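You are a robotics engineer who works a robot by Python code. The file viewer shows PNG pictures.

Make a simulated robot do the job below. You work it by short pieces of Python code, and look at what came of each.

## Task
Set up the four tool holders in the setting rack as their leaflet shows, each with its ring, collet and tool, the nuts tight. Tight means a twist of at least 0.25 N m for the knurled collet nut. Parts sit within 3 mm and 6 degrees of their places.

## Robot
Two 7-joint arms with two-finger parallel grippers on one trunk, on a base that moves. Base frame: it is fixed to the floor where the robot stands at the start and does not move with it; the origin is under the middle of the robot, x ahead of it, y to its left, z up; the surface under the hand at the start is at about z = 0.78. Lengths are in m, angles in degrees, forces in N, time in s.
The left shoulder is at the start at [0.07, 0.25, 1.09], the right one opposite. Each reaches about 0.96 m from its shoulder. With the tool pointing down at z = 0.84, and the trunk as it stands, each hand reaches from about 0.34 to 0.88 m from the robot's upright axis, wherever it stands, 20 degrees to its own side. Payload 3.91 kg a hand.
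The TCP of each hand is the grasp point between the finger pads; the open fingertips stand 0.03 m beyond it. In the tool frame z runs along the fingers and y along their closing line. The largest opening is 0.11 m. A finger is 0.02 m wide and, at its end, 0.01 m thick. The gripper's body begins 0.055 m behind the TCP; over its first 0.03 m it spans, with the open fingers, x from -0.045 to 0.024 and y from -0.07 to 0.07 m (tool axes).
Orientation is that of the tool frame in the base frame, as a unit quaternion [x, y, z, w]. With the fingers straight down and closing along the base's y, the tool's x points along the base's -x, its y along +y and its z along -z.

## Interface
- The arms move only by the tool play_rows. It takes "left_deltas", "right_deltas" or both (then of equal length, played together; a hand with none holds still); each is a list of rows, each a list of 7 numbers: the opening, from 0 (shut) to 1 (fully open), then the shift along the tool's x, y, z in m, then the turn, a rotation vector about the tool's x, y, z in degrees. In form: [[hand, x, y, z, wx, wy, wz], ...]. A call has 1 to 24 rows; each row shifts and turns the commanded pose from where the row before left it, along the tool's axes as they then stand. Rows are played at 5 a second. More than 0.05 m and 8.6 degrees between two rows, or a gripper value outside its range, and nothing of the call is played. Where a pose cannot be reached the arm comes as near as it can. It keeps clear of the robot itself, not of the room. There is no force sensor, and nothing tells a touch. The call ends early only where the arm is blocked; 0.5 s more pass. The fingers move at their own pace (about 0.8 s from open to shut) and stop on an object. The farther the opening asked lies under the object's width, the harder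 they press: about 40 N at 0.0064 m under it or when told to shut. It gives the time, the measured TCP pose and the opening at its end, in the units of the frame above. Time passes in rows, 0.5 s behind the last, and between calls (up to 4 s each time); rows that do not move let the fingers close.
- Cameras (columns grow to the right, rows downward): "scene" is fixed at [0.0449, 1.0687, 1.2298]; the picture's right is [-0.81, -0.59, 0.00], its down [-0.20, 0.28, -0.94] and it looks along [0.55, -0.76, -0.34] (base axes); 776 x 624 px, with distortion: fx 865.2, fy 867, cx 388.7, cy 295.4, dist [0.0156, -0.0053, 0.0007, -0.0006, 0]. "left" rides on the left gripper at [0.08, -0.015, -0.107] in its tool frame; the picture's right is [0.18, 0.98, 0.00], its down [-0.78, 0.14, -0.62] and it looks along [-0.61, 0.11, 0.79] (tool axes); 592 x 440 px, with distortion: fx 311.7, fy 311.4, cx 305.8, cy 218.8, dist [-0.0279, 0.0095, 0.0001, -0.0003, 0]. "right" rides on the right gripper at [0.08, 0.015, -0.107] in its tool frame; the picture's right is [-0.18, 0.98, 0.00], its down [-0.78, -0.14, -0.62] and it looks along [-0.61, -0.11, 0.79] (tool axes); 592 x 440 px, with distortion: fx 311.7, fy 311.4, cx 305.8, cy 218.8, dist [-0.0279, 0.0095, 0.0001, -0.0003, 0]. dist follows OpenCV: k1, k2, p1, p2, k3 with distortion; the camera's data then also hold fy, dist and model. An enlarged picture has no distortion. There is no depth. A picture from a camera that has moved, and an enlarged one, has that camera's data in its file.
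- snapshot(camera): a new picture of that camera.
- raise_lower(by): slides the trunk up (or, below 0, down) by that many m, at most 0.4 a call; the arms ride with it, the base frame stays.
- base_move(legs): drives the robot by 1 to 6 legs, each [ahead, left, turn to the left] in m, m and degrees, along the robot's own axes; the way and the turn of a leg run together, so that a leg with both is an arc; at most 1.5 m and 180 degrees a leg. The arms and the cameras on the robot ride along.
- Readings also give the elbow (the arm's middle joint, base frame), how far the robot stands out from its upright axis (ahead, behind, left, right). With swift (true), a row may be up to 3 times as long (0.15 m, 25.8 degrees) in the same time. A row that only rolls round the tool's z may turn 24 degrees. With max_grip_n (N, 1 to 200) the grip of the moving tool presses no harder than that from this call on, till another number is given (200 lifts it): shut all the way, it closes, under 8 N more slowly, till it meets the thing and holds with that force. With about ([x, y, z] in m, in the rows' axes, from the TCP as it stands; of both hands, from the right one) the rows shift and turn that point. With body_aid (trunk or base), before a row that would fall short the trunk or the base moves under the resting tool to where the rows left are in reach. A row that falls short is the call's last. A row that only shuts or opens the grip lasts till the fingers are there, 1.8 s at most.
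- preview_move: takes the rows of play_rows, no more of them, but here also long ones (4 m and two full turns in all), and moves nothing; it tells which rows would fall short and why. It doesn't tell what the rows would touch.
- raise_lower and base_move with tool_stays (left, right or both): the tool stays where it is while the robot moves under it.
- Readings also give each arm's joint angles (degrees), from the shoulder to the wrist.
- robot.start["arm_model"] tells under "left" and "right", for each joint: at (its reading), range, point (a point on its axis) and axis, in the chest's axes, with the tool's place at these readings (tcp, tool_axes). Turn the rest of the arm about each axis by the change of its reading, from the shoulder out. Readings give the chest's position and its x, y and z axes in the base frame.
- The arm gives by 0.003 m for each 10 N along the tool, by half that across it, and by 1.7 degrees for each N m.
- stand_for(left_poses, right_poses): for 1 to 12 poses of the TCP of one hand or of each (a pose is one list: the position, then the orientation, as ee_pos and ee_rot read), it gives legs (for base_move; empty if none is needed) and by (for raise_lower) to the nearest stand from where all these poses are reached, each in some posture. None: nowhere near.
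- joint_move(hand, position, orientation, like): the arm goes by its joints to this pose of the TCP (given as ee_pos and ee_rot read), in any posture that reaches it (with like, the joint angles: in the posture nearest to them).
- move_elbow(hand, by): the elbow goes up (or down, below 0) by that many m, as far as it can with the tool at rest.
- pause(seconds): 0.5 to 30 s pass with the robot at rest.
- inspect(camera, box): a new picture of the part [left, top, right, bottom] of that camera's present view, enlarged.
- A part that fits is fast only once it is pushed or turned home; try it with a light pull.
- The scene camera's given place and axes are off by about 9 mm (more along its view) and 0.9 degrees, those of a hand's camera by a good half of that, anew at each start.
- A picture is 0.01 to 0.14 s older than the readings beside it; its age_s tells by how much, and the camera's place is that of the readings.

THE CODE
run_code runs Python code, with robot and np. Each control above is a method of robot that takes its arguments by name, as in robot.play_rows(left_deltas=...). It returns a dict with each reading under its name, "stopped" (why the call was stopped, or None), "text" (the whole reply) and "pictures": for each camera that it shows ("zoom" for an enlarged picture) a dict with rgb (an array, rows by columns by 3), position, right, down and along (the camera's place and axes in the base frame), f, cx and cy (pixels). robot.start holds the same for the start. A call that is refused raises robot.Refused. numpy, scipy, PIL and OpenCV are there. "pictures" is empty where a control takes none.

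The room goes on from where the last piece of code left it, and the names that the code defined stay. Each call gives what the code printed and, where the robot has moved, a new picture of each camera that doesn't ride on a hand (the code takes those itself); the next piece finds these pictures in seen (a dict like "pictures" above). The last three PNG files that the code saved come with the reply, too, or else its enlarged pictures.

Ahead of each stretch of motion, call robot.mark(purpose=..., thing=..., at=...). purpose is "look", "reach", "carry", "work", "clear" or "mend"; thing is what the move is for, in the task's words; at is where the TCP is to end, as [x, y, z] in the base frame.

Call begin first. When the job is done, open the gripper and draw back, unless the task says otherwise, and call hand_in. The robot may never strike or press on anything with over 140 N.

Request:
begin()

```text
The code runs in /workdir/runs/start0.
time: 0.0
left_ee_pos: [0.4638, 0.4996, 1.1126]
left_ee_rot: [0.0, 1.0, -0.001, 0.0]
left_gripper_width: 0.1099
left_joint angles: [121.7, 78.2, -93.0, 103.5, 103.6, -115.4, 28.2]
left_elbow: [0.1561, 0.636, 1.142]
right_ee_pos: [0.5708, 0.0948, 1.1501]
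right_ee_rot: [0.0, 1.0, -0.001, -0.002]
right_gripper_width: 0.11
right_joint angles: [104.6, -0.1, -70.7, 70.2, -82.0, 112.6, -105.6]
right_elbow: [0.4545, -0.2299, 1.1988]
trunk travel left (down, up): [-0.525, 0.415]
robot x, y, heading: [-0.0026, -0.0015, 0.1]
stands out: [0.619, 0.29, 0.709, 0.312]
chest position: [0.0053, 0.003, 1.0901]
chest axes: [[1.0, 0.0, -0.0036], [0.0, 1.0, -0.0022], [0.0036, 0.0022, 1.0]]
at 0 s; pictures: scene
```

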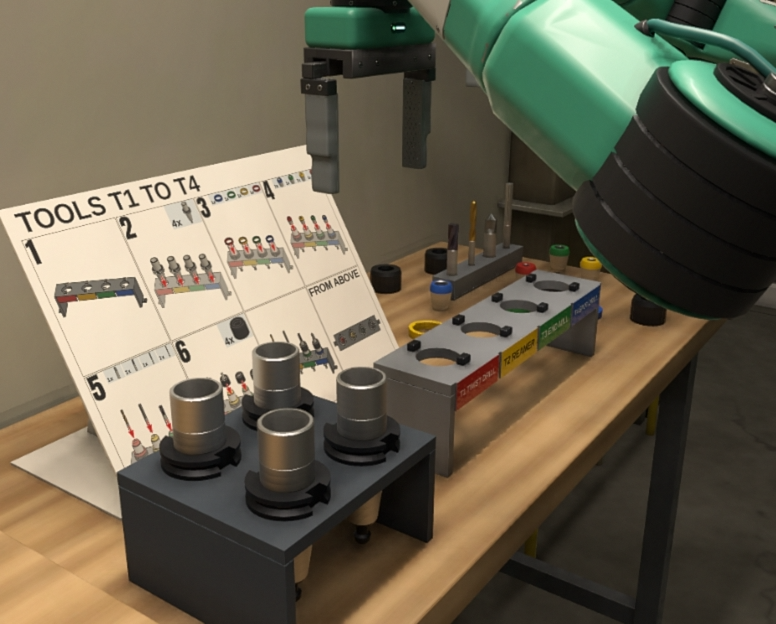

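```python
from PIL import Image
import json
def save(p,name):
    Image.fromarray(p['rgb']).save(name)
for c in ['left','right']:
    r=robot.snapshot(camera=c)
    p=r['pictures'][c]
    save(p,c+'.png')
    print({k:v for k,v in p.items() if k!='rgb'})
print({k:v for k,v in robot.start.items() if k!='pictures'})
r=robot.inspect(camera='scene',box=[0,130,400,480])
save(r['pictures']['zoom'],'z.png')
```

```text
{'position': array([0.3847, 0.4847, 1.221 ]), 'right': array([-0.1776,  0.9841, -0.002 ]), 'down': array([0.7763, 0.1413, 0.6144]), 'along': array([ 0.6049,  0.1076, -0.789 ]), 'f': 311.7, 'cx': 305.8, 'cy': 218.8, 'fy': 311.4, 'dist': array([-0.0279,  0.0095,  0.0001, -0.0003,  0.    ]), 'model': 'radial', 'age_s': 0.093}
{'position': array([0.49  , 0.1098, 1.2582]), 'right': array([ 1.787e-01,  9.839e-01, -6.000e-04]), 'down': array([ 0.7766, -0.1407,  0.614 ]), 'along': array([ 0.6041, -0.1102, -0.7892]), 'f': 311.7, 'cx': 305.8, 'cy': 218.8, 'fy': 311.4, 'dist': array([-0.0279,  0.0095,  0.0001, -0.0003,  0.    ]), 'model': 'radial', 'age_s': 0.108}
{'stopped': None, 'text': 'time: 0.0\nleft_ee_pos: [0.4638, 0.4996, 1.1126]\nleft_ee_rot: [0.0, 1.0, -0.001, 0.0]\nleft_gripper_width: 0.1099\nleft_joint angles: [121.7, 78.2, -93.0, 103.5, 103.6, -115.4, 28.2]\nleft_elbow: [0.1561, 0.636, 1.142]\nright_ee_pos: [0.5708, 0.0948, 1.1501]\nright_ee_rot: [0.0, 1.0, -0.001, -0.002]\nright_gripper_width: 0.11\nright_joint angles: [104.6, -0.1, -70.7, 70.2, -82.0, 112.6, -105.6]\nright_elbow: [0.4545, -0.2299, 1.1988]\ntrunk travel left (down, up): [-0.525, 0.415]\nrobot x, y, heading: [-0.0026, -0.0015, 0.1]\nstands out: [0.619, 0.29, 0.709, 0.312]\nchest position: [0.0053, 0.003, 1.0901]\nchest axes: [[1.0, 0.0, -0.0036], [0.0, 1.0, -0.0022], [0.0036, 0.0022, 1.0]]',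 'time': 0.0, 'left_ee_pos': [0.4638, 0.4996, 1.1126], 'left_ee_rot': [0.0, 1.0, -0.001, 0.0], 'left_gripper_width': 0.1099, 'left_joint angles': [121.7, 78.2, -93.0, 103.5, 103.6, -115.4, 28.2], 'left_elbow': [0.1561, 0.636, 1.142], 'right_ee_pos': [0.5708, 0.0948, 1.1501], 'right_ee_rot': [0.0, 1.0, -0.001, -0.002], 'right_gripper_width': 0.11, 'right_joint angles': [104.6, -0.1, -70.7, 70.2, -82.0, 112.6, -105.6], 'right_elbow': [0.4545, -0.2299, 1.1988], 'trunk travel left (down, up)': [-0.525, 0.415], 'robot x, y, heading': [-0.0026, -0.0015, 0.1], 'stands out': [0.619, 0.29, 0.709, 0.312], 'chest position': [0.0053, 0.003, 1.0901], 'chest axes': [[1.0, 0.0, -0.0036], [0.0, 1.0, -0.0022], [0.0036, 0.0022, 1.0]], 'arm_model': {'left': {'at': [121.69, 78.18, -93.03, 103.53, 103.59, -115.4, 28.25], 'range': [[-66.0, 170.0], [-23.0, 147.0], [-147.0, 147.0], [2.0, 144.0], [-164.0, 164.0], [-115.0, 115.0], [-172.0, 172.0]], 'point': [[0.0661, 0.172, 0.0009], [0.0661, 0.2476, 0.0011], [0.087, 0.3651, 0.0144], [0.1528, 0.6349, 0.0547], [0.2541, 0.6022, 0.1102], [0.4537, 0.4944, 0.219], [0.4541, 0.4946, 0.164]], 'axis': [[0.0, -1.0, -0.0022], [-0.5284, -0.0018, 0.849], [-0.174, -0.9785, -0.1104], [0.4837, 0.0127, -0.8751], [-0.7933, 0.4288, -0.4322], [-0.473, -0.881, -0.0058], [-0.006, -0.0034, 1.0]], 'slides': [False, False, False, False, False, False, False], 'tcp': [0.4549, 0.495, 0.029], 'tool_axes': [[-1.0, -0.0002, -0.006], [-0.0003, 1.0, 0.0034], [0.006, 0.0034, -1.0]]}, 'right': {'at': [104.65, -0.1, -70.75, 70.22, -82.03, 112.57, -105.59], 'range': [[-66.0, 170.0], [-23.0, 147.0], [-147.0, 147.0], [2.0, 144.0], [-164.0, 164.0], [-115.0, 115.0], [-172.0, 172.0]], 'point': [[0.0661, -0.1768, 0.0002], [0.0661, -0.2524, 0.0], [0.1821, -0.2522, 0.0308], [0.451, -0.233, 0.109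], [0.4989, -0.1342, 0.1576], [0.5608, 0.0892, 0.2553], [0.5612, 0.0894, 0.2003]], 'axis': [[0.0, -1.0, -0.0022], [0.2563, 0.0021, -0.9666], [0.9666, 0.0011, 0.2563], [-0.2415, -0.3317, 0.9119], [0.2461, 0.8881, 0.3882], [-0.9631, 0.2691, -0.005], [0.0061, 0.0033, -1.0]], 'slides': [False, False, False, False, False, False, False], 'tcp': [0.562, 0.0898, 0.0653], 'tool_axes': [[-1.0, 0.0002, -0.0061], [0.0002, 1.0, 0.0033], [0.0061, 0.0033, -1.0]]}}}
at 0 s; pictures: left.png, right.png, z.png
```

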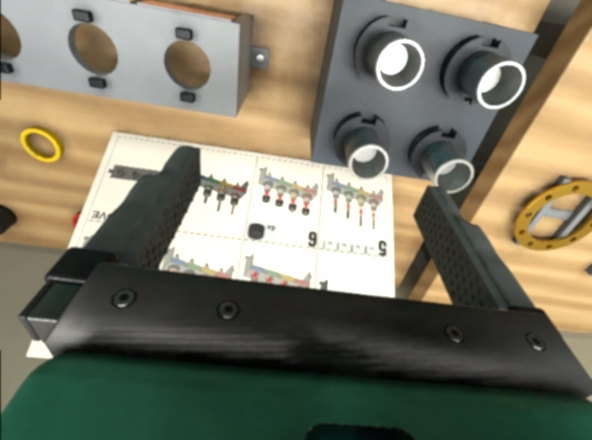

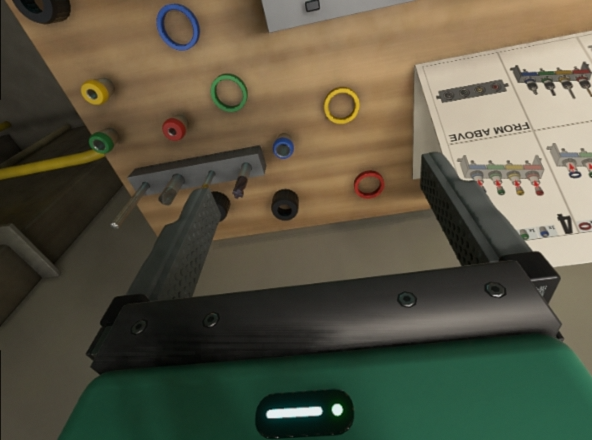

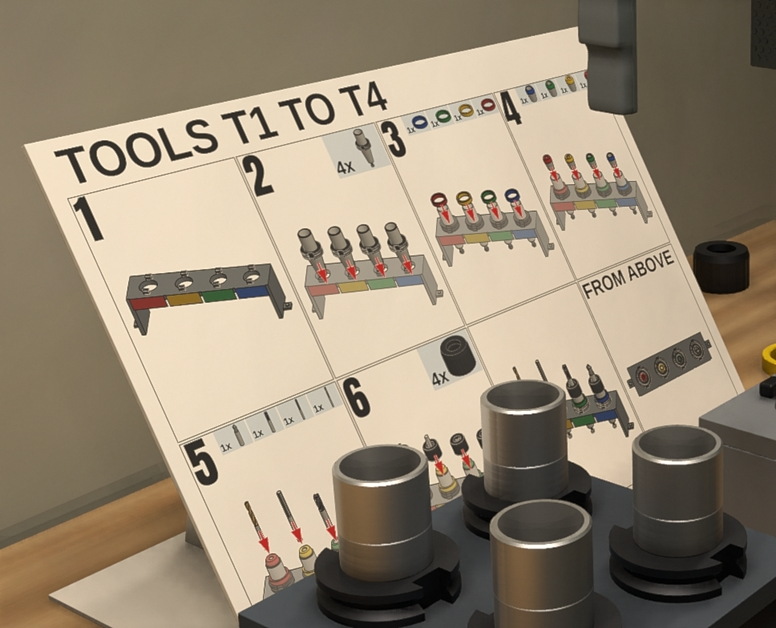

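```python
def zoom(cam,box,name=None):
    r=robot.inspect(camera=cam,box=box)
    p=r['pictures']['zoom']
    if name: save(p,name)
    return p
zoom('scene',[120,170,260,310],'a.png')
zoom('scene',[220,160,360,300],'b.png')
zoom('scene',[80,330,240,480],'c.png')
```

```text
at 0 s; pictures: a.png, b.png, c.png
```

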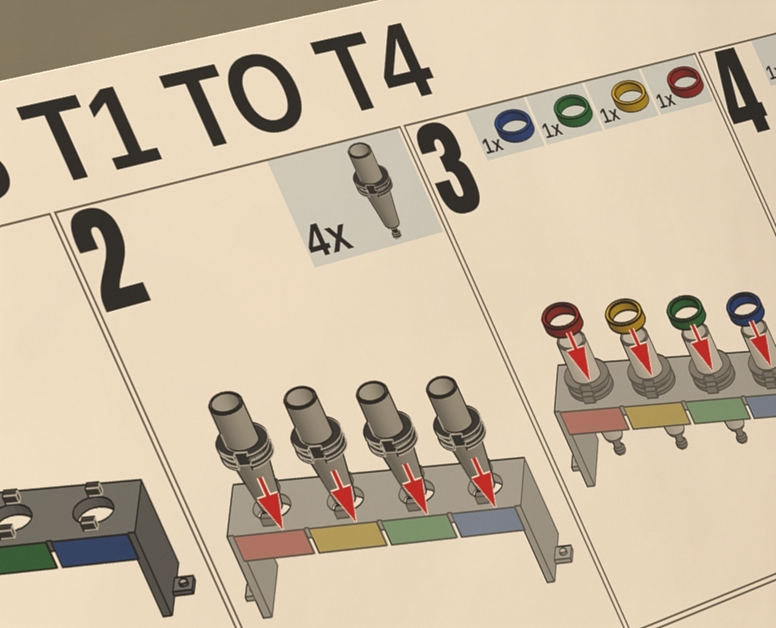

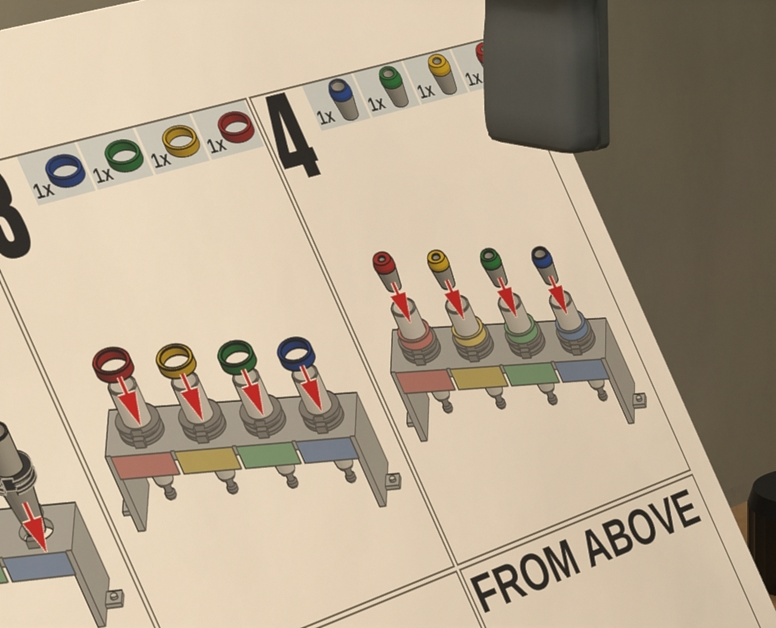

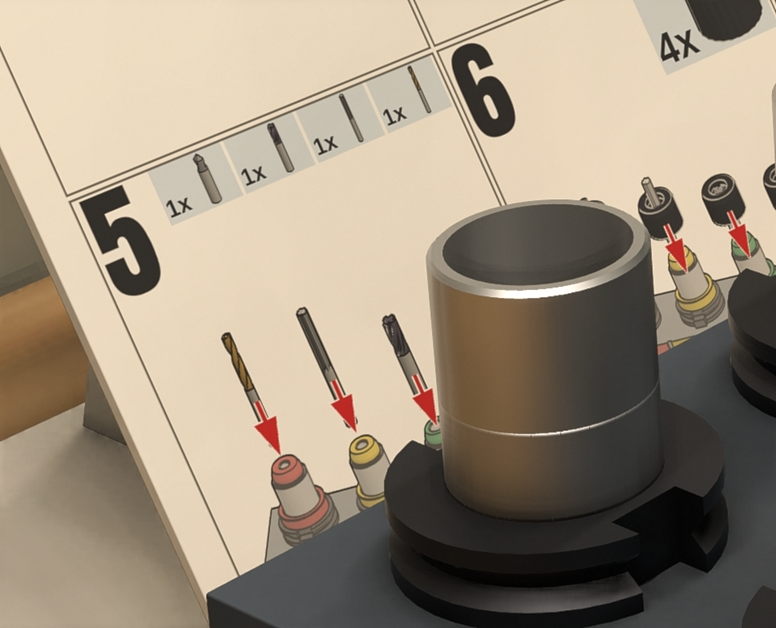

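```python
zoom('scene',[360,170,680,430],'a.png')
zoom('scene',[420,170,540,290],'b.png')
zoom('scene',[120,320,450,620],'c.png')
```

```text
at 0 s; pictures: a.png, b.png, c.png
```

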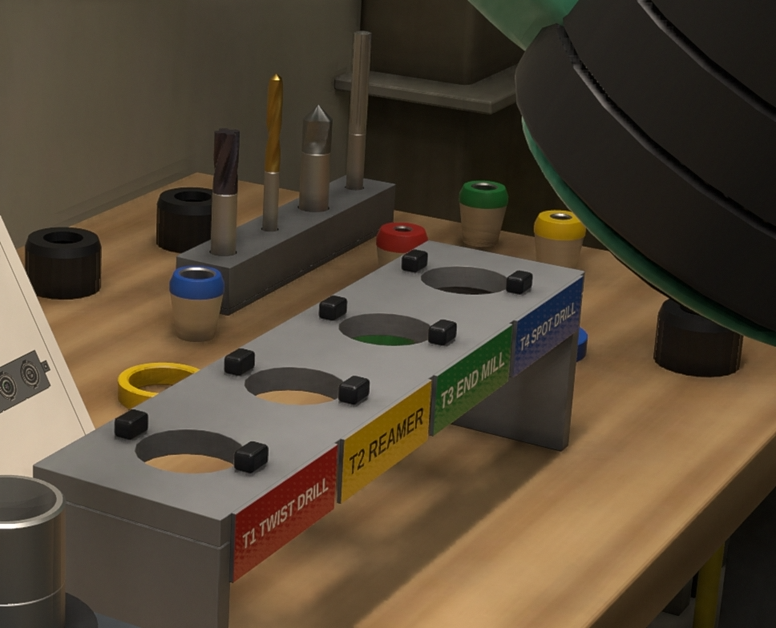

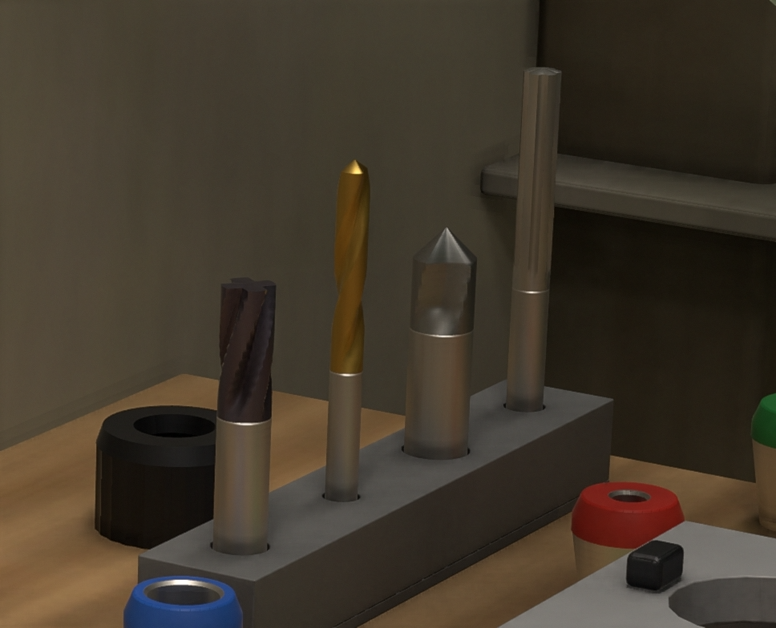

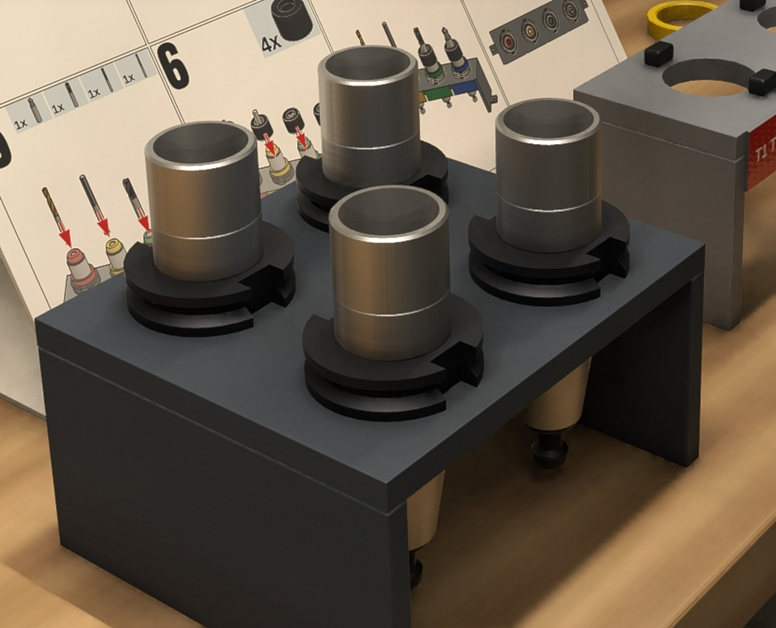

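```python
zoom('left',[180,140,420,320],'a.png')
zoom('right',[60,0,400,250],'b.png')
zoom('right',[400,20,592,270],'c.png')
```

```text
at 0 s; pictures: a.png, b.png, c.png
```

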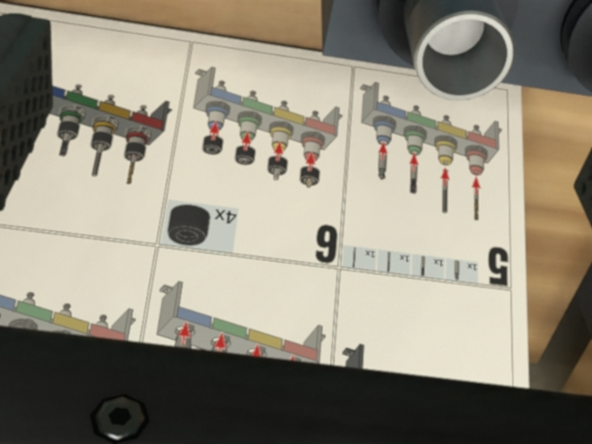

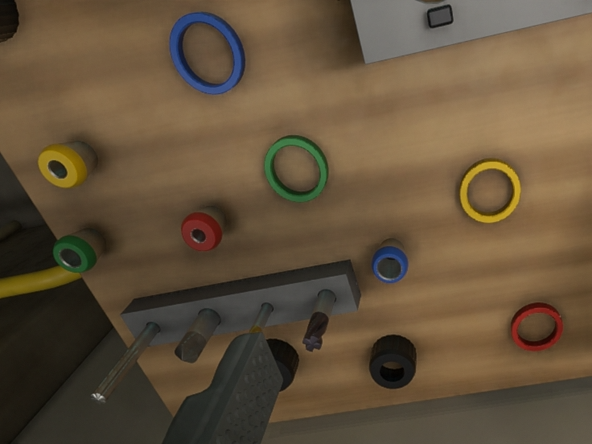

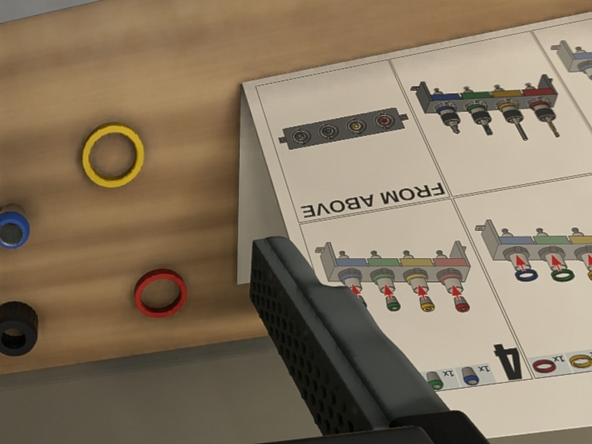

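```python
import cv2
from scipy.spatial.transform import Rotation as Rot
from scipy.optimize import least_squares
np.set_printoptions(precision=4,suppress=True,linewidth=150)
def Kof(p): return np.array([[p['f'],0,p['cx']],[0,p.get('fy',p['f']),p['cy']],[0,0,1.]])
def Dof(p): return np.array(p.get('dist',np.zeros(5)),float)
def Rof(p):
    M=np.array([p['right'],p['down'],p['along']],float).T
    U,s,Vt=np.linalg.svd(M); return U@Vt
def ray(p,u,v):
    n=cv2.undistortPoints(np.array([[[u,v]]],float),Kof(p),Dof(p))[0,0]
    d=Rof(p)@np.array([n[0],n[1],1]); return np.array(p['position'],float),d/np.linalg.norm(d)
def hit(p,u,v,z):
    o,d=ray(p,u,v); return o+d*(z-o[2])/d[2]
def proj(p,X):
    X=np.atleast_2d(np.array(X,float)); c=(X-np.array(p['position']))@Rof(p)
    return cv2.projectPoints(c,np.zeros(3),np.zeros(3),Kof(p),Dof(p))[0][:,0]
def tri(obs):
    A=np.zeros((3,3));b=np.zeros(3);rs=[]
    for p,u,v in obs:
        o,d=ray(p,u,v);M=np.eye(3)-np.outer(d,d);A+=M;b+=M@o;rs.append((o,M))
    X=np.linalg.solve(A,b); return X,[np.linalg.norm(M@(X-o)) for o,M in rs]
S0=robot.snapshot(camera='scene')['pictures']['scene']
L0=robot.snapshot(camera='left')['pictures']['left']
R0=robot.snapshot(camera='right')['pictures']['right']
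print('holders top')
for a,b in [((361,376),(399,65)),((286,419),(501,85)),((275,351),(368,161)),((197,389),(454,176))]:
    print(tri([(S0,*a),(L0,*b)]))
print('rack')
for a,b in [((437,356),(188,64)),((480,329),(93,48))]:
    print(tri([(S0,*a),(L0,*b)]))
print('parts')
for n,a,b in [('ycol',(590,260),(93,94)),('gcol',(560,247),(100,143)),('rcol',(526,263),(173,130)),('bcol',(441,283),(283,149)),('yring',(426,324),(342,106)),('nut',(386,268),(285,209)),('reamer tip',(510,183),(115,224)),('mill',(454,224),(238,194))]:
    print(n,tri([(S0,*a),(R0,*b)]))
for n,b in [('bring',(178,27)),('gring',(229,93)),('rring',(369,184)),('nut',(42,5))]: print(n,hit(R0,*b,0.79))
print(hit(S0,648,315,0.78))
z=zoom('scene',[420,170,540,290]);print({k:v for k,v in z.items() if k!='rgb'},z['rgb'].shape)
zoom('scene',[540,230,740,380],'a.png')
zoom('left',[310,0,560,200],'b.png')
zoom('left',[0,0,290,170],'c.png')
```

```text
holders top
(array([0.4296, 0.574 , 0.9311]), [np.float64(0.0015986311659187816), np.float64(0.0015986311659186932)])
(array([0.4268, 0.6669, 0.9343]), [np.float64(0.0004364123180849201), np.float64(0.0004364123180849556)])
(array([0.5229, 0.5751, 0.9291]), [np.float64(0.0009182373406279663), np.float64(0.0009182373406280867)])
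(array([0.5196, 0.6682, 0.9325]), [np.float64(0.0010776828838895088), np.float64(0.0010776828838896155)])
rack
(array([0.4808, 0.3764, 0.8635]), [np.float64(0.004339547463172783), np.float64(0.004339547463172789)])
(array([0.4838, 0.2802, 0.8614]), [np.float64(0.00611101748810046), np.float64(0.00611101748810036)])
parts
ycol (array([ 0.5661, -0.2131,  0.7986]), [np.float64(0.003597474121388908), np.float64(0.0035974741213890406)])
gcol (array([ 0.6358, -0.2461,  0.7997]), [np.float64(0.0029359877281567377), np.float64(0.0029359877281565612)])
rcol (array([ 0.6357, -0.1206,  0.8039]), [np.float64(0.0025321169449510042), np.float64(0.002532116944950737)])
bcol (array([0.6966, 0.0362, 0.8019]), [np.float64(0.0015072514143632228), np.float64(0.0015072514143629528)])
yring (array([0.6546, 0.1373, 0.7788]), [np.float64(0.002520746702255296), np.float64(0.002520746702255164)])
nut (array([0.8163, 0.0121, 0.7956]), [np.float64(0.001261369233438122), np.float64(0.0012613692334381026)])
reamer tip (array([ 0.7231, -0.2179,  0.9033]), [np.float64(0.0021061190099461065), np.float64(0.0021061190099460896)])
mill (array([ 0.7211, -0.0339,  0.8736]), [np.float64(0.00017530078986899682), np.float64(0.00017530078986892225)])
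bring [ 0.5082 -0.0623  0.79  ]
gring [ 0.6001 -0.024   0.79  ]
rring [0.792  0.1673 0.79  ]
nut [ 0.4539 -0.2208  0.79  ]
[ 0.42   -0.0747  0.78  ]
{'position': array([0.0449, 1.0687, 1.2298]), 'right': array([-0.8091, -0.5876,  0.    ]), 'down': array([-0.2024,  0.2787, -0.9388]), 'along': array([ 0.5517, -0.7596, -0.3444]), 'f': 4541.9, 'cx': -91.5, 'cy': 656.9, 'age_s': 0.116} (628, 776, 3)
at 0 s; pictures: a.png, b.png, c.png
```

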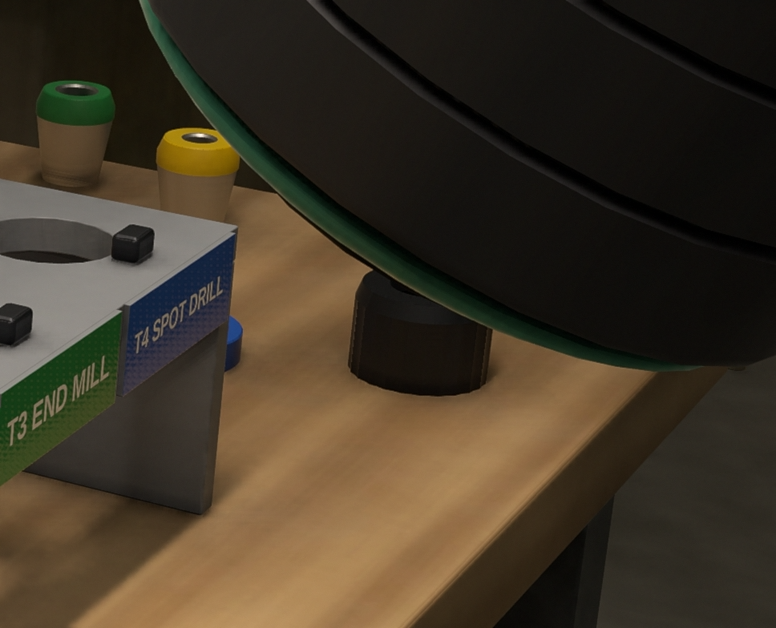

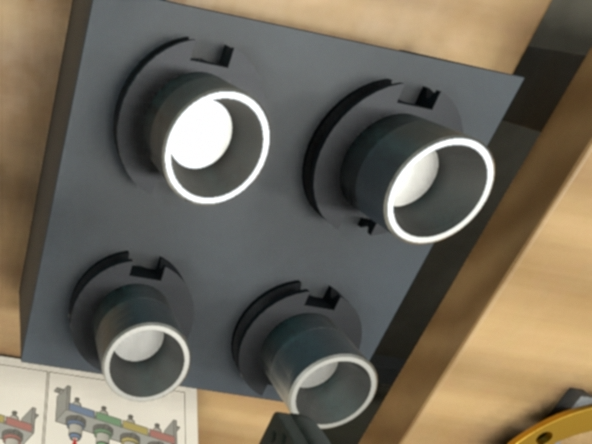

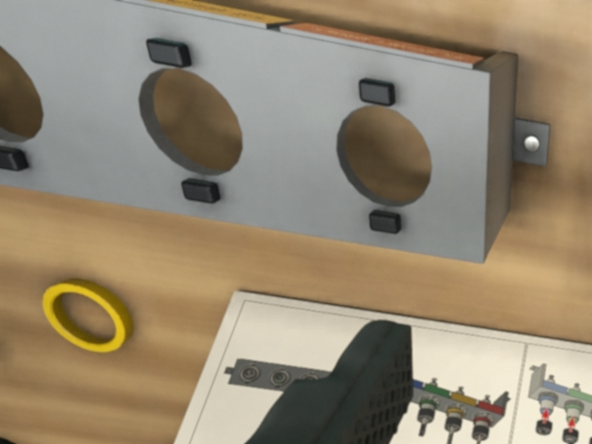

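```python
import time
t=time.time()
zLf1=zoom('left',[130,125,230,200],'a.png')
zLf2=zoom('left',[390,165,490,240],'b.png')
zSf=zoom('scene',[290,100,440,220],'c.png')
print(time.time()-t)
for z in (zLf1,zLf2,zSf): print({k:v for k,v in z.items() if k!='rgb'})
tcp=np.array(robot.start['left_ee_pos']);Rt=Rot.from_quat(robot.start['left_ee_rot']).as_matrix()
for z,s in ((zLf1,-1),(zLf2,1),(zSf,1),(zSf,-1)):
    print(proj(z,[tcp+Rt@np.array([x,s*y,0.03]) for x in (0.01,-0.01) for y in (0.055,0.065)]))
```

```text
5.1846349239349365
{'position': array([0.3847, 0.4847, 1.221 ]), 'right': array([-0.1776,  0.9841, -0.002 ]), 'down': array([0.7763, 0.1413, 0.6144]), 'along': array([ 0.6049,  0.1076, -0.789 ]), 'f': 1817.3, 'cx': 1034.8, 'cy': 553.5, 'age_s': 0.093}
{'position': array([0.3847, 0.4847, 1.221 ]), 'right': array([-0.1776,  0.9841, -0.002 ]), 'down': array([0.7763, 0.1413, 0.6144]), 'along': array([ 0.6049,  0.1076, -0.789 ]), 'f': 1815.8, 'cx': -492.0, 'cy': 317.9, 'age_s': 0.093}
{'position': array([0.0449, 1.0687, 1.2298]), 'right': array([-0.8091, -0.5876,  0.    ]), 'down': array([-0.2024,  0.2787, -0.9388]), 'along': array([ 0.5517, -0.7596, -0.3444]), 'f': 4477.0, 'cx': 510.5, 'cy': 1012.9, 'age_s': 0.116}
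[[396.089   94.816 ]
 [268.3803  73.8777]
 [404.1061 307.5786]
 [286.2566 289.7214]]
[[157.5215  70.7178]
 [264.9831  88.3365]
 [ 73.7034 253.3874]
 [174.1298 268.6046]]
[[317.7703 423.8083]
 [275.6478 436.079 ]
 [214.0376 406.6644]
 [171.434  418.539 ]]
[[724.8825 305.2126]
 [757.4458 295.7266]
 [626.6237 291.667 ]
 [659.6895 282.4508]]
at 0 s; pictures: a.png, b.png, c.png
```

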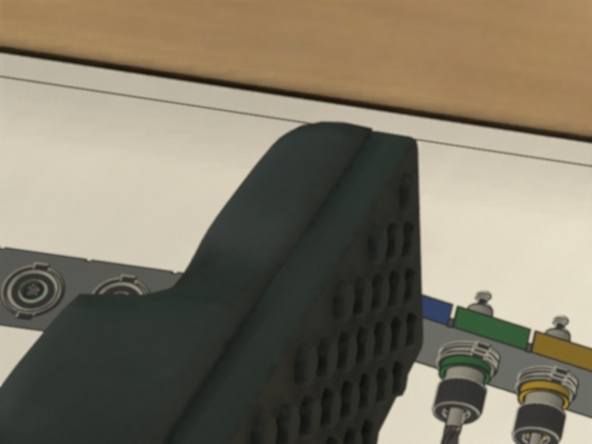

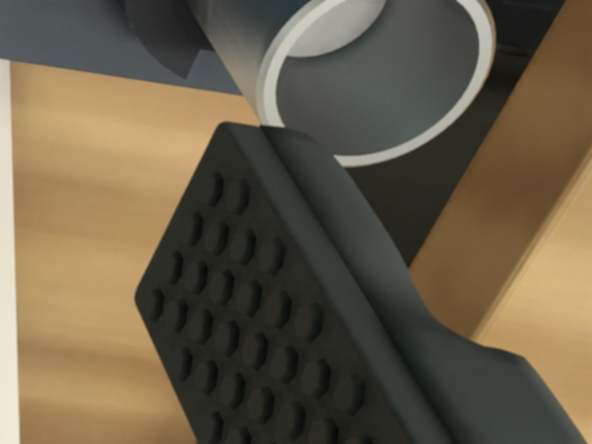

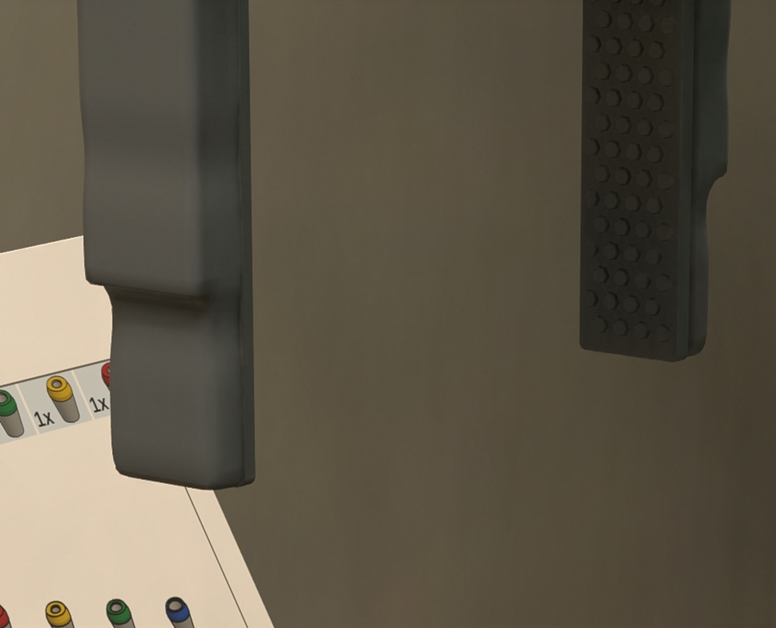

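```python
lib=r'''
import numpy as np, cv2, time
from PIL import Image, ImageDraw
from scipy.spatial.transform import Rotation as Rot
from scipy import ndimage as ndi
P={};PRI={};OBS={};V={}
def par(n,v,s,force=False):
    if n in P and not force: return
    P[n]=np.atleast_1d(np.array(v,float)).copy(); PRI[n]=(P[n].copy(),np.broadcast_to(np.array(s,float),P[n].shape).copy())
par('c_scene',np.zeros(6),[.006,.006,.009,.012,.012,.012])
for c in ('left','right'): par('c_'+c,np.zeros(6),[.004,.004,.005,.007,.007,.007])
POSES={}
def mkview(p,cam,name=None):
    v=dict(p);v['cam']=cam;v['R0']=Rof(p);v['p0']=np.array(p['position'],float);v['K']=Kof(p);v['D']=Dof(p)
    v['sc']=p['f']/(865.2 if cam=='scene' else 311.7)
    v['deps']=['c_'+cam]
    if cam!='scene':
        key=(cam,)+tuple(np.round(np.r_[p['position'],p['along'],p['right']],4))
        if key not in POSES:
            POSES[key]='pose%d'%len(POSES); par(POSES[key],np.zeros(6),[.0003]*3+[.0012]*3)
        v['deps'].append(POSES[key])
    if name: V[name]=v; v['name']=name
    return v
def campose(v,Q=None):
    Q=Q or P; d=sum(Q[k] for k in v['deps'])
    return v['p0']+v['R0']@d[:3], v['R0']@cv2.Rodrigues(d[3:].copy())[0]
def pj(v,X,Q=None):
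    o,R=campose(v,Q); c=(np.atleast_2d(X)-o)@R
    x=c[:,0]/c[:,2];y=c[:,1]/c[:,2];D=v['D']
    if D.any():
        r2=x*x+y*y;k=1+D[0]*r2+D[1]*r2*r2
        x,y=x*k+2*D[2]*x*y+D[3]*(r2+2*x*x), y*k+D[2]*(r2+2*y*y)+2*D[3]*x*y
    K=v['K']; return np.c_[K[0,0]*x+K[0,2],K[1,1]*y+K[1,2]]
def vray(v,u,w):
    o,R=campose(v); n=cv2.undistortPoints(np.array([[[u,w]]],float),v['K'],v['D'])[0,0]
    d=R@np.array([n[0],n[1],1]); return o,d/np.linalg.norm(d)
def vhit(v,u,w,z):
    o,d=vray(v,u,w); return o+d*(z-o[2])/d[2]
def vtri(obs):
    A=np.zeros((3,3));b=np.zeros(3);rs=[]
    for p,u,v in obs:
        o,d=vray(p,u,v);M=np.eye(3)-np.outer(d,d);A+=M;b+=M@o;rs.append((o,M))
    X=np.linalg.solve(A,b); return X,np.array([np.linalg.norm(M@(X-o)) for o,M in rs])
def snap(cam,name=None): return mkview(robot.snapshot(camera=cam)['pictures'][cam],cam,name)
def zbox(cam,box,name=None): return mkview(robot.inspect(camera=cam,box=[int(round(b)) for b in box])['pictures']['zoom'],cam,name)
def zat(full,X,half,name=None):
    cam=full['cam'];u,w=pj(full,np.array(X,float))[0];o,R=campose(full)
    H,W=full['rgb'].shape[:2]
    hp=max(half*full['f']/((np.array(X)-o)@R[:,2]),H/12); hw=min(hp*W/H,W/2);hp=min(hp,H/2)
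    u=np.clip(u,hw,W-hw);w=np.clip(w,hp,H-hp)
    return zbox(cam,[u-hw,w-hp,u+hw,w+hp],name)
class Rec(dict):
    def __init__(s,Q): s.Q=Q; s.used=[]
    def __getitem__(s,k):
        if k not in s.used: s.used.append(k)
        return s.Q[k]
    def __bool__(s): return True
def deps_of(fn,v,t):
    r=Rec(P); fn(r,campose(v)[0],t); return r.used+v['deps']
def ptobs(key,v,fn,uv,sig=0.4):
    f=lambda Q,o,t: np.atleast_2d(fn(Q))
    OBS[key]=dict(v=v,fn=f,t=None,uv=np.atleast_2d(np.array(uv,float)),n=None,sig=sig*v['sc'],deps=deps_of(f,v,None))
def resid(ob,Q):
    v=ob['v'];e=pj(v,ob['fn'](Q,campose(v,Q)[0],ob['t']),Q)-ob['uv']
    return (e.ravel() if ob['n'] is None else (e*ob['n']).sum(1))/ob['sig']
def edges(v,fn,t,w,pol=0,ch=None,minc=1.0):
    o=campose(v)[0];a=pj(v,fn(P,o,t));b=pj(v,fn(P,o,t+1e-4));tg=b-a;tg/=np.linalg.norm(tg,axis=1)[:,None]+1e-15
    n=np.c_[tg[:,1],-tg[:,0]]
    if 'sm' not in v: v['sm']=cv2.GaussianBlur(v['rgb'].astype(np.float32),(0,0),1.0)
    im=v['sm'];s=np.arange(-w-1,w+1.01,0.5);pr=0
    for k in (-3,-1.5,0,1.5,3):
        q=a[:,None]+s[None,:,None]*n[:,None]+k*tg[:,None]
        pr=pr+cv2.remap(im,q[...,0].astype(np.float32),q[...,1].astype(np.float32),cv2.INTER_LINEAR,borderMode=cv2.BORDER_REPLICATE)/5
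    g=(pr[:,2:]-pr[:,:-2]);s=s[1:-1]
    if ch is not None: g=g@np.array(ch,float); g=np.abs(g) if pol==0 else g*pol
    elif pol==0: g=np.linalg.norm(g,axis=2)/1.73
    else: g=g.mean(2)*pol
    i=g[:,1:-1].argmax(1)+1;r=np.arange(len(t));g0,g1,g2=g[r,i-1],g[r,i],g[r,i+1]
    ok=(g1>=g0)&(g1>=g2)&(g1>minc)
    off=s[i]+0.5*np.clip(0.5*(g0-g2)/(g0-2*g1+g2-1e-9),-1,1);uv=a+off[:,None]*n
    H,W=im.shape[:2];ok&=(uv[:,0]>3)&(uv[:,0]<W-4)&(uv[:,1]>3)&(uv[:,1]<H-4)
    return t[ok],uv[ok],n[ok]
def cvobs(key,v,fn,t,w=6,pol=0,ch=None,sig=0.1,minc=1.0):
    t=np.array(t,float);t2,uv,n=edges(v,fn,t,w,pol,ch,minc)
    OBS[key]=dict(v=v,fn=fn,t=t2,t0=t,uv=uv,n=n,sig=sig*v['sc']*max(1,np.sqrt(len(t2)/6)),rob=max(0.25*v['sc'],0.6),deps=deps_of(fn,v,t),pol=pol,ch=ch,s0=sig,minc=minc)
def redo(keys,w):
    for k in keys:
        ob=OBS[k]
        if 't0' in ob: cvobs(k,ob['v'],ob['fn'],ob['t0'],w,ob['pol'],ob['ch'],ob['s0'],ob['minc'])
COV={}
def solve(keys=None,free=None,it=6,robust=True,quiet=True):
    obs=[OBS[k] for k in (keys if keys is not None else OBS)];obs=[o for o in obs if len(o['uv'])]
    names=[]
    for o in obs:
        for d in o['deps']:
            if d not in names and (free is None or d in free): names.append(d)
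    ix={};N=0
    for n in names: ix[n]=np.arange(N,N+len(P[n]));N+=len(P[n])
    for k in range(it):
        H=np.zeros((N,N));g=np.zeros(N)
        for n in names:
            m,s=PRI[n];H[ix[n],ix[n]]+=1/s**2;g[ix[n]]+=(P[n]-m)/s**2
        for o in obs:
            ds=[d for d in o['deps'] if d in ix]
            if not ds: continue
            r=resid(o,P);J=[];I=[]
            for d in ds:
                for j in range(len(P[d])):
                    old=P[d][j];P[d][j]=old+1e-6;J.append((resid(o,P)-r)/1e-6);P[d][j]=old;I.append(ix[d][j])
            J=np.array(J).T;wt=np.ones(len(r))
            if robust and k>0 and 'rob' in o:
                c=max(o['rob'],1.5*np.median(np.abs(r))*o['sig']);wt=1/(1+(r*o['sig']/c)**2)
            H[np.ix_(I,I)]+=J.T@(J*wt[:,None]);g[I]+=J.T@(r*wt)
        dx=-np.linalg.solve(H,g)
        for n in names: P[n]=P[n]+dx[ix[n]]
    C=np.sqrt(np.diag(np.linalg.inv(H)))
    for n in names: COV[n]=C[ix[n]]
def report(keys=None,th=0):
    for k in (keys if keys is not None else OBS):
        o=OBS[k]
        if not len(o['uv']): print(k,'none');continue
        r=resid(o,P)*o['sig']/o['v']['sc']
        if np.median(np.abs(r))>=th: print(k,len(r),'med %.2f mean %.2f'%(np.median(np.abs(r)),r.mean()), r.round(2) if o['n'] is None else '')
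def show(*ns):
    for n in ns: print(n,(P[n]*1000).round(2),'+-',(COV.get(n,0*P[n])*1000).round(2))
def overlay(v,extra=(),gain=1.0,obs=True):
    im=np.clip(v['rgb'].astype(float)*gain,0,255).astype(np.uint8).copy()
    for o in OBS.values():
        if obs and o['v'] is v and len(o['uv']):
            for q in pj(v,o['fn'](P,campose(v)[0],o['t'])): cv2.circle(im,(int(round(q[0])),int(round(q[1]))),1,(0,255,0),-1)
            for q in o['uv']: cv2.circle(im,(int(round(q[0])),int(round(q[1]))),1,(255,0,0),-1)
    for X in extra:
        for q in pj(v,X):
            if np.abs(q).max()<5000: cv2.circle(im,(int(round(q[0])),int(round(q[1]))),1,(0,255,255),-1)
    return im
def mont(ims,name,cols=2):
    ims=[i['rgb'] if isinstance(i,dict) else i for i in ims]
    h=max(i.shape[0] for i in ims);w=max(i.shape[1] for i in ims);rows=-(-len(ims)//cols)
    M=np.zeros((rows*h,min(cols,len(ims))*w,3),np.uint8)
    for k,i in enumerate(ims): M[k//cols*h:k//cols*h+i.shape[0],k%cols*w:k%cols*w+i.shape[1]]=i
    Image.fromarray(M).save(name)
def cpts(c,r,t=None):
    t=np.linspace(0,2*np.pi,48,endpoint=False) if t is None else t
    return np.array(c)+r*np.c_[np.cos(t),np.sin(t),0*t]
def circ(cf,rf):
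    # normal of the edge search points outward when seen from above
    return lambda Q,o,t: cpts(cf(Q),rf(Q),-t)
def arc(a,b,n=None): return -np.radians(np.linspace(a,b,n or max(4,int(abs(b-a)/8))))
FULL=arc(0,352,45)
def sil(cf,rf,side):
    # side line of an upright cylinder; t = height above cf
    def f(Q,o,t):
        c=cf(Q);d=(c-o)[:2];L=np.linalg.norm(d);d=d/L;r=rf(Q);n=np.array([d[1],-d[0]])*side
        e=c[:2]+r*(n*np.sqrt(max(1-(r/L)**2,0))-d*r/L)
        return np.c_[np.full(len(t),e[0]),np.full(len(t),e[1]),c[2]+t]
    return f
def line(af,bf): return lambda Q,o,t: af(Q)+t[:,None]*(bf(Q)-af(Q))
def bright(v,g=0.55): return (255*(v['rgb']/255.)**g).astype(np.uint8)
'''
open('lib.py','w').write(lib);exec(lib)
S0=snap('scene','S0');L0=snap('left','L0');R0=snap('right','R0')
H0=[(0.4296,0.574,0.9311),(0.4268,0.6669,0.9343),(0.5229,0.5751,0.9291),(0.5196,0.6682,0.9325)]
for i,h in enumerate(H0):
    c=np.array(h)-[0,0,0.028]
    zat(S0,c,0.05,'S0h%d'%i); zat(L0,c+[0,0,0.005],0.048,'L0h%d'%i)
mont([V['S0h%d'%i] for i in range(4)],'a.png');mont([bright(V['L0h%d'%i],.7) for i in range(4)],'b.png')
```

```text
at 0 s; pictures: a.png, b.png
```

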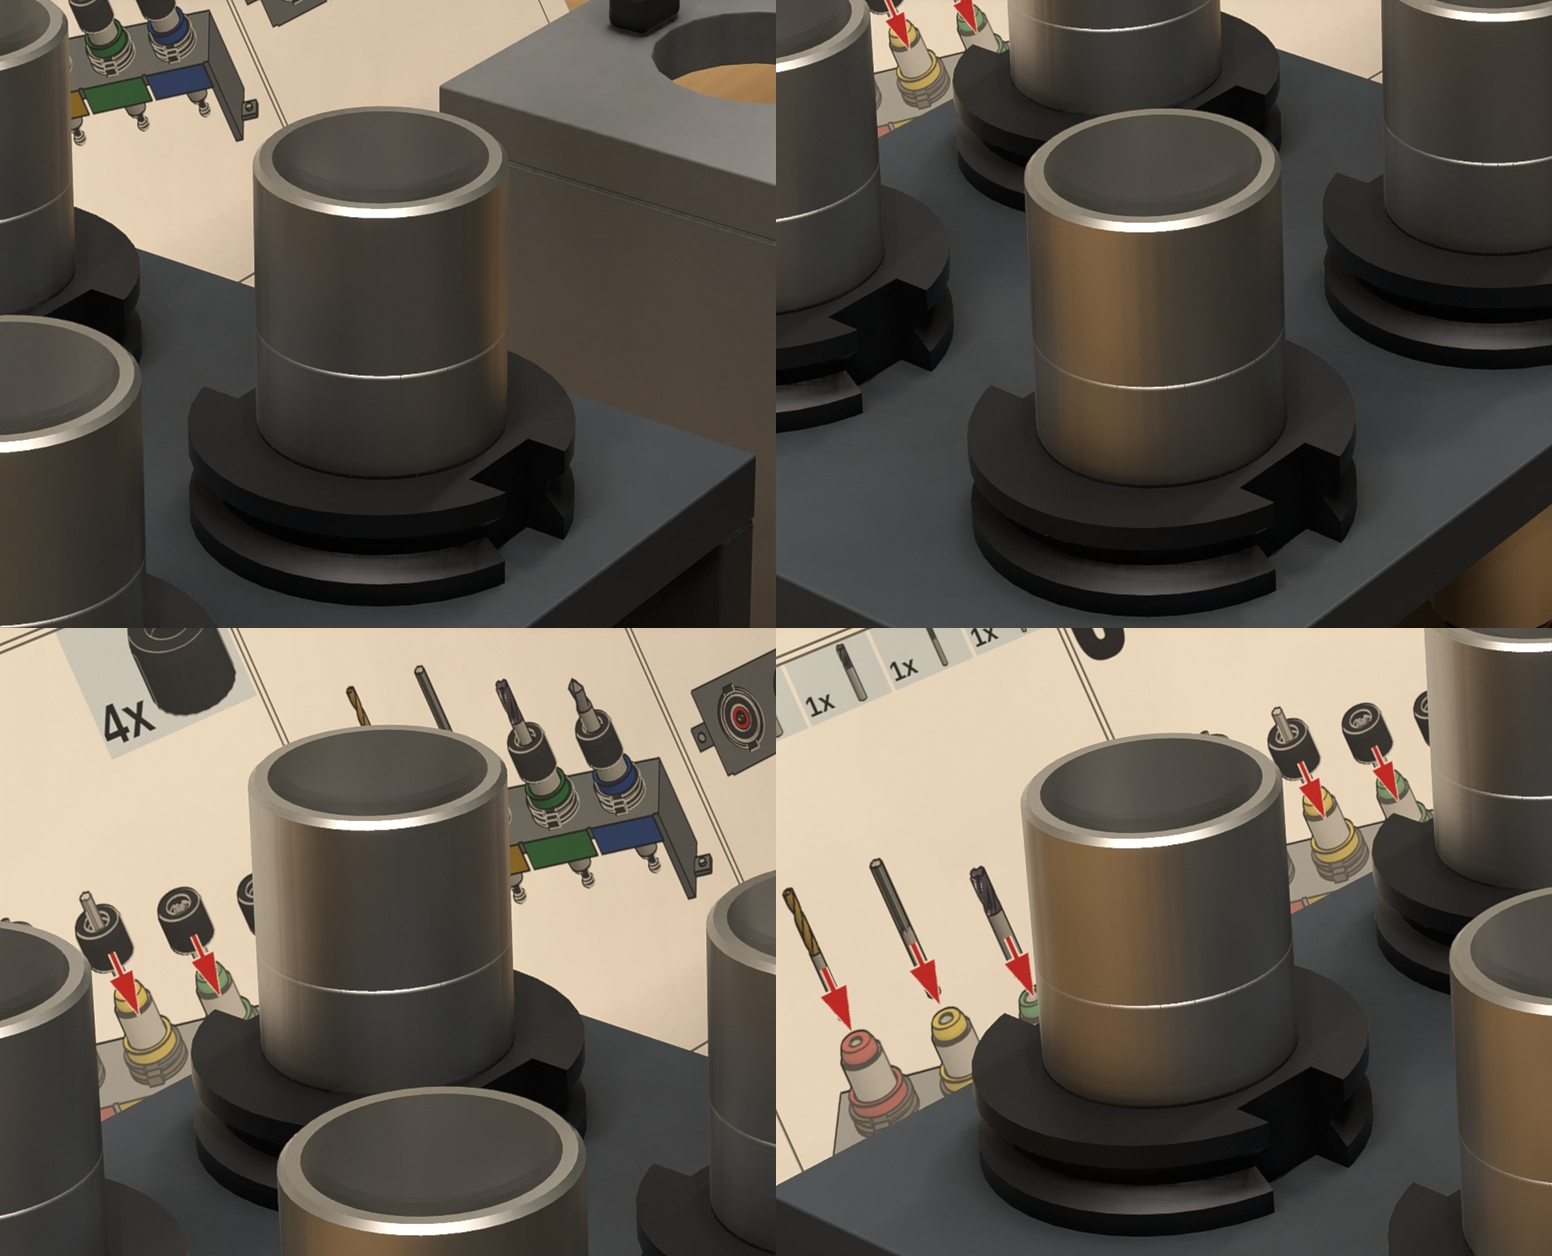

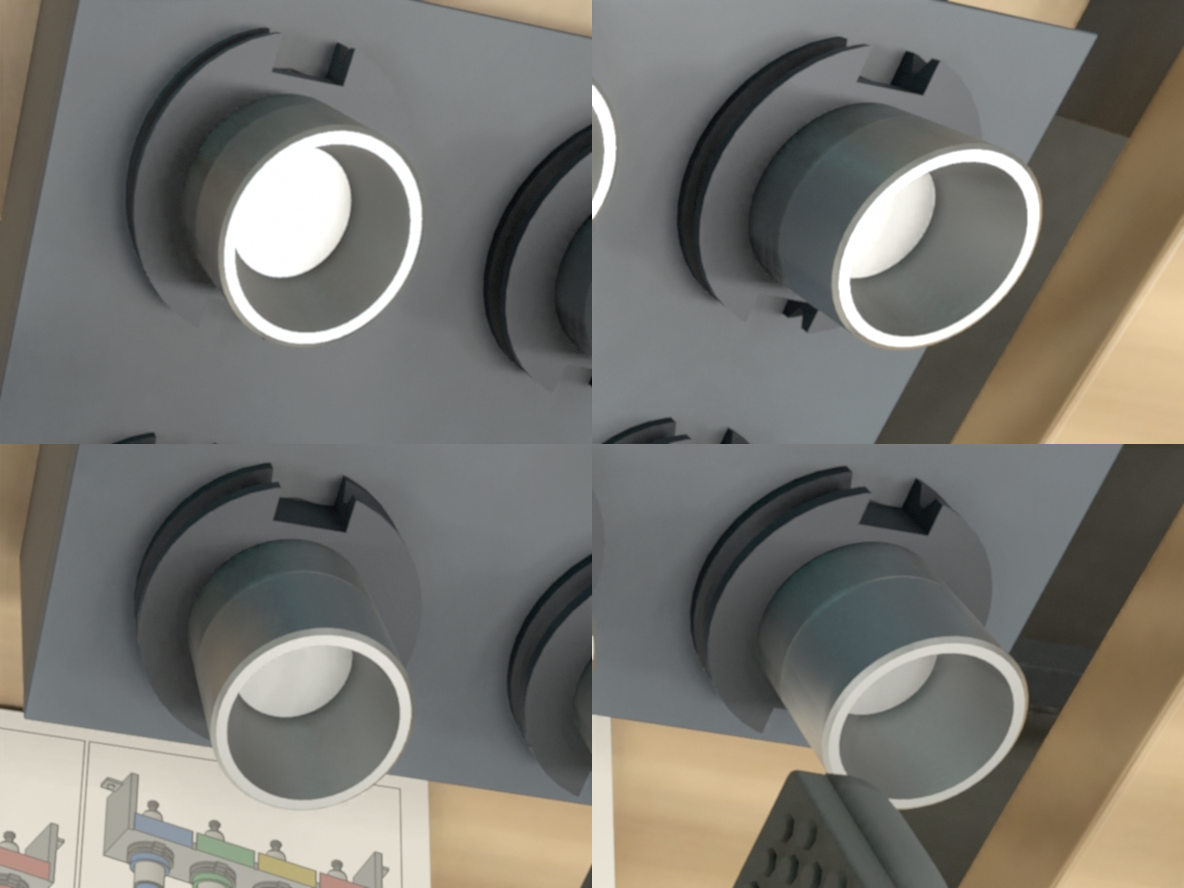

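```python
RH=[np.array([0.4808+0.003*i,0.3764-0.094*i,0.862]) for i in range(4)]
for i in range(4): zat(S0,RH[i],0.04,'S0r%d'%i)
for i in range(3): zat(L0,RH[i],0.045,'L0r%d'%i)
zbox('right',[250,0,390,105],'R0r3')
mont([V['S0r%d'%i] for i in range(4)],'a.png');mont([V['L0r%d'%i] for i in range(3)]+[V['R0r3']],'b.png')
V['Lf1']=mkview(zLf1,'left','Lf1');V['Lf2']=mkview(zLf2,'left','Lf2');V['Sf']=mkview(zSf,'scene','Sf')
zbox('right',[160,165,260,240],'Rf1');zbox('right',[395,135,495,210],'Rf2')
mont([bright(V[k]) for k in ('Lf1','Lf2','Rf1','Rf2')],'c.png')
```

```text
at 0 s; pictures: a.png, b.png, c.png
```

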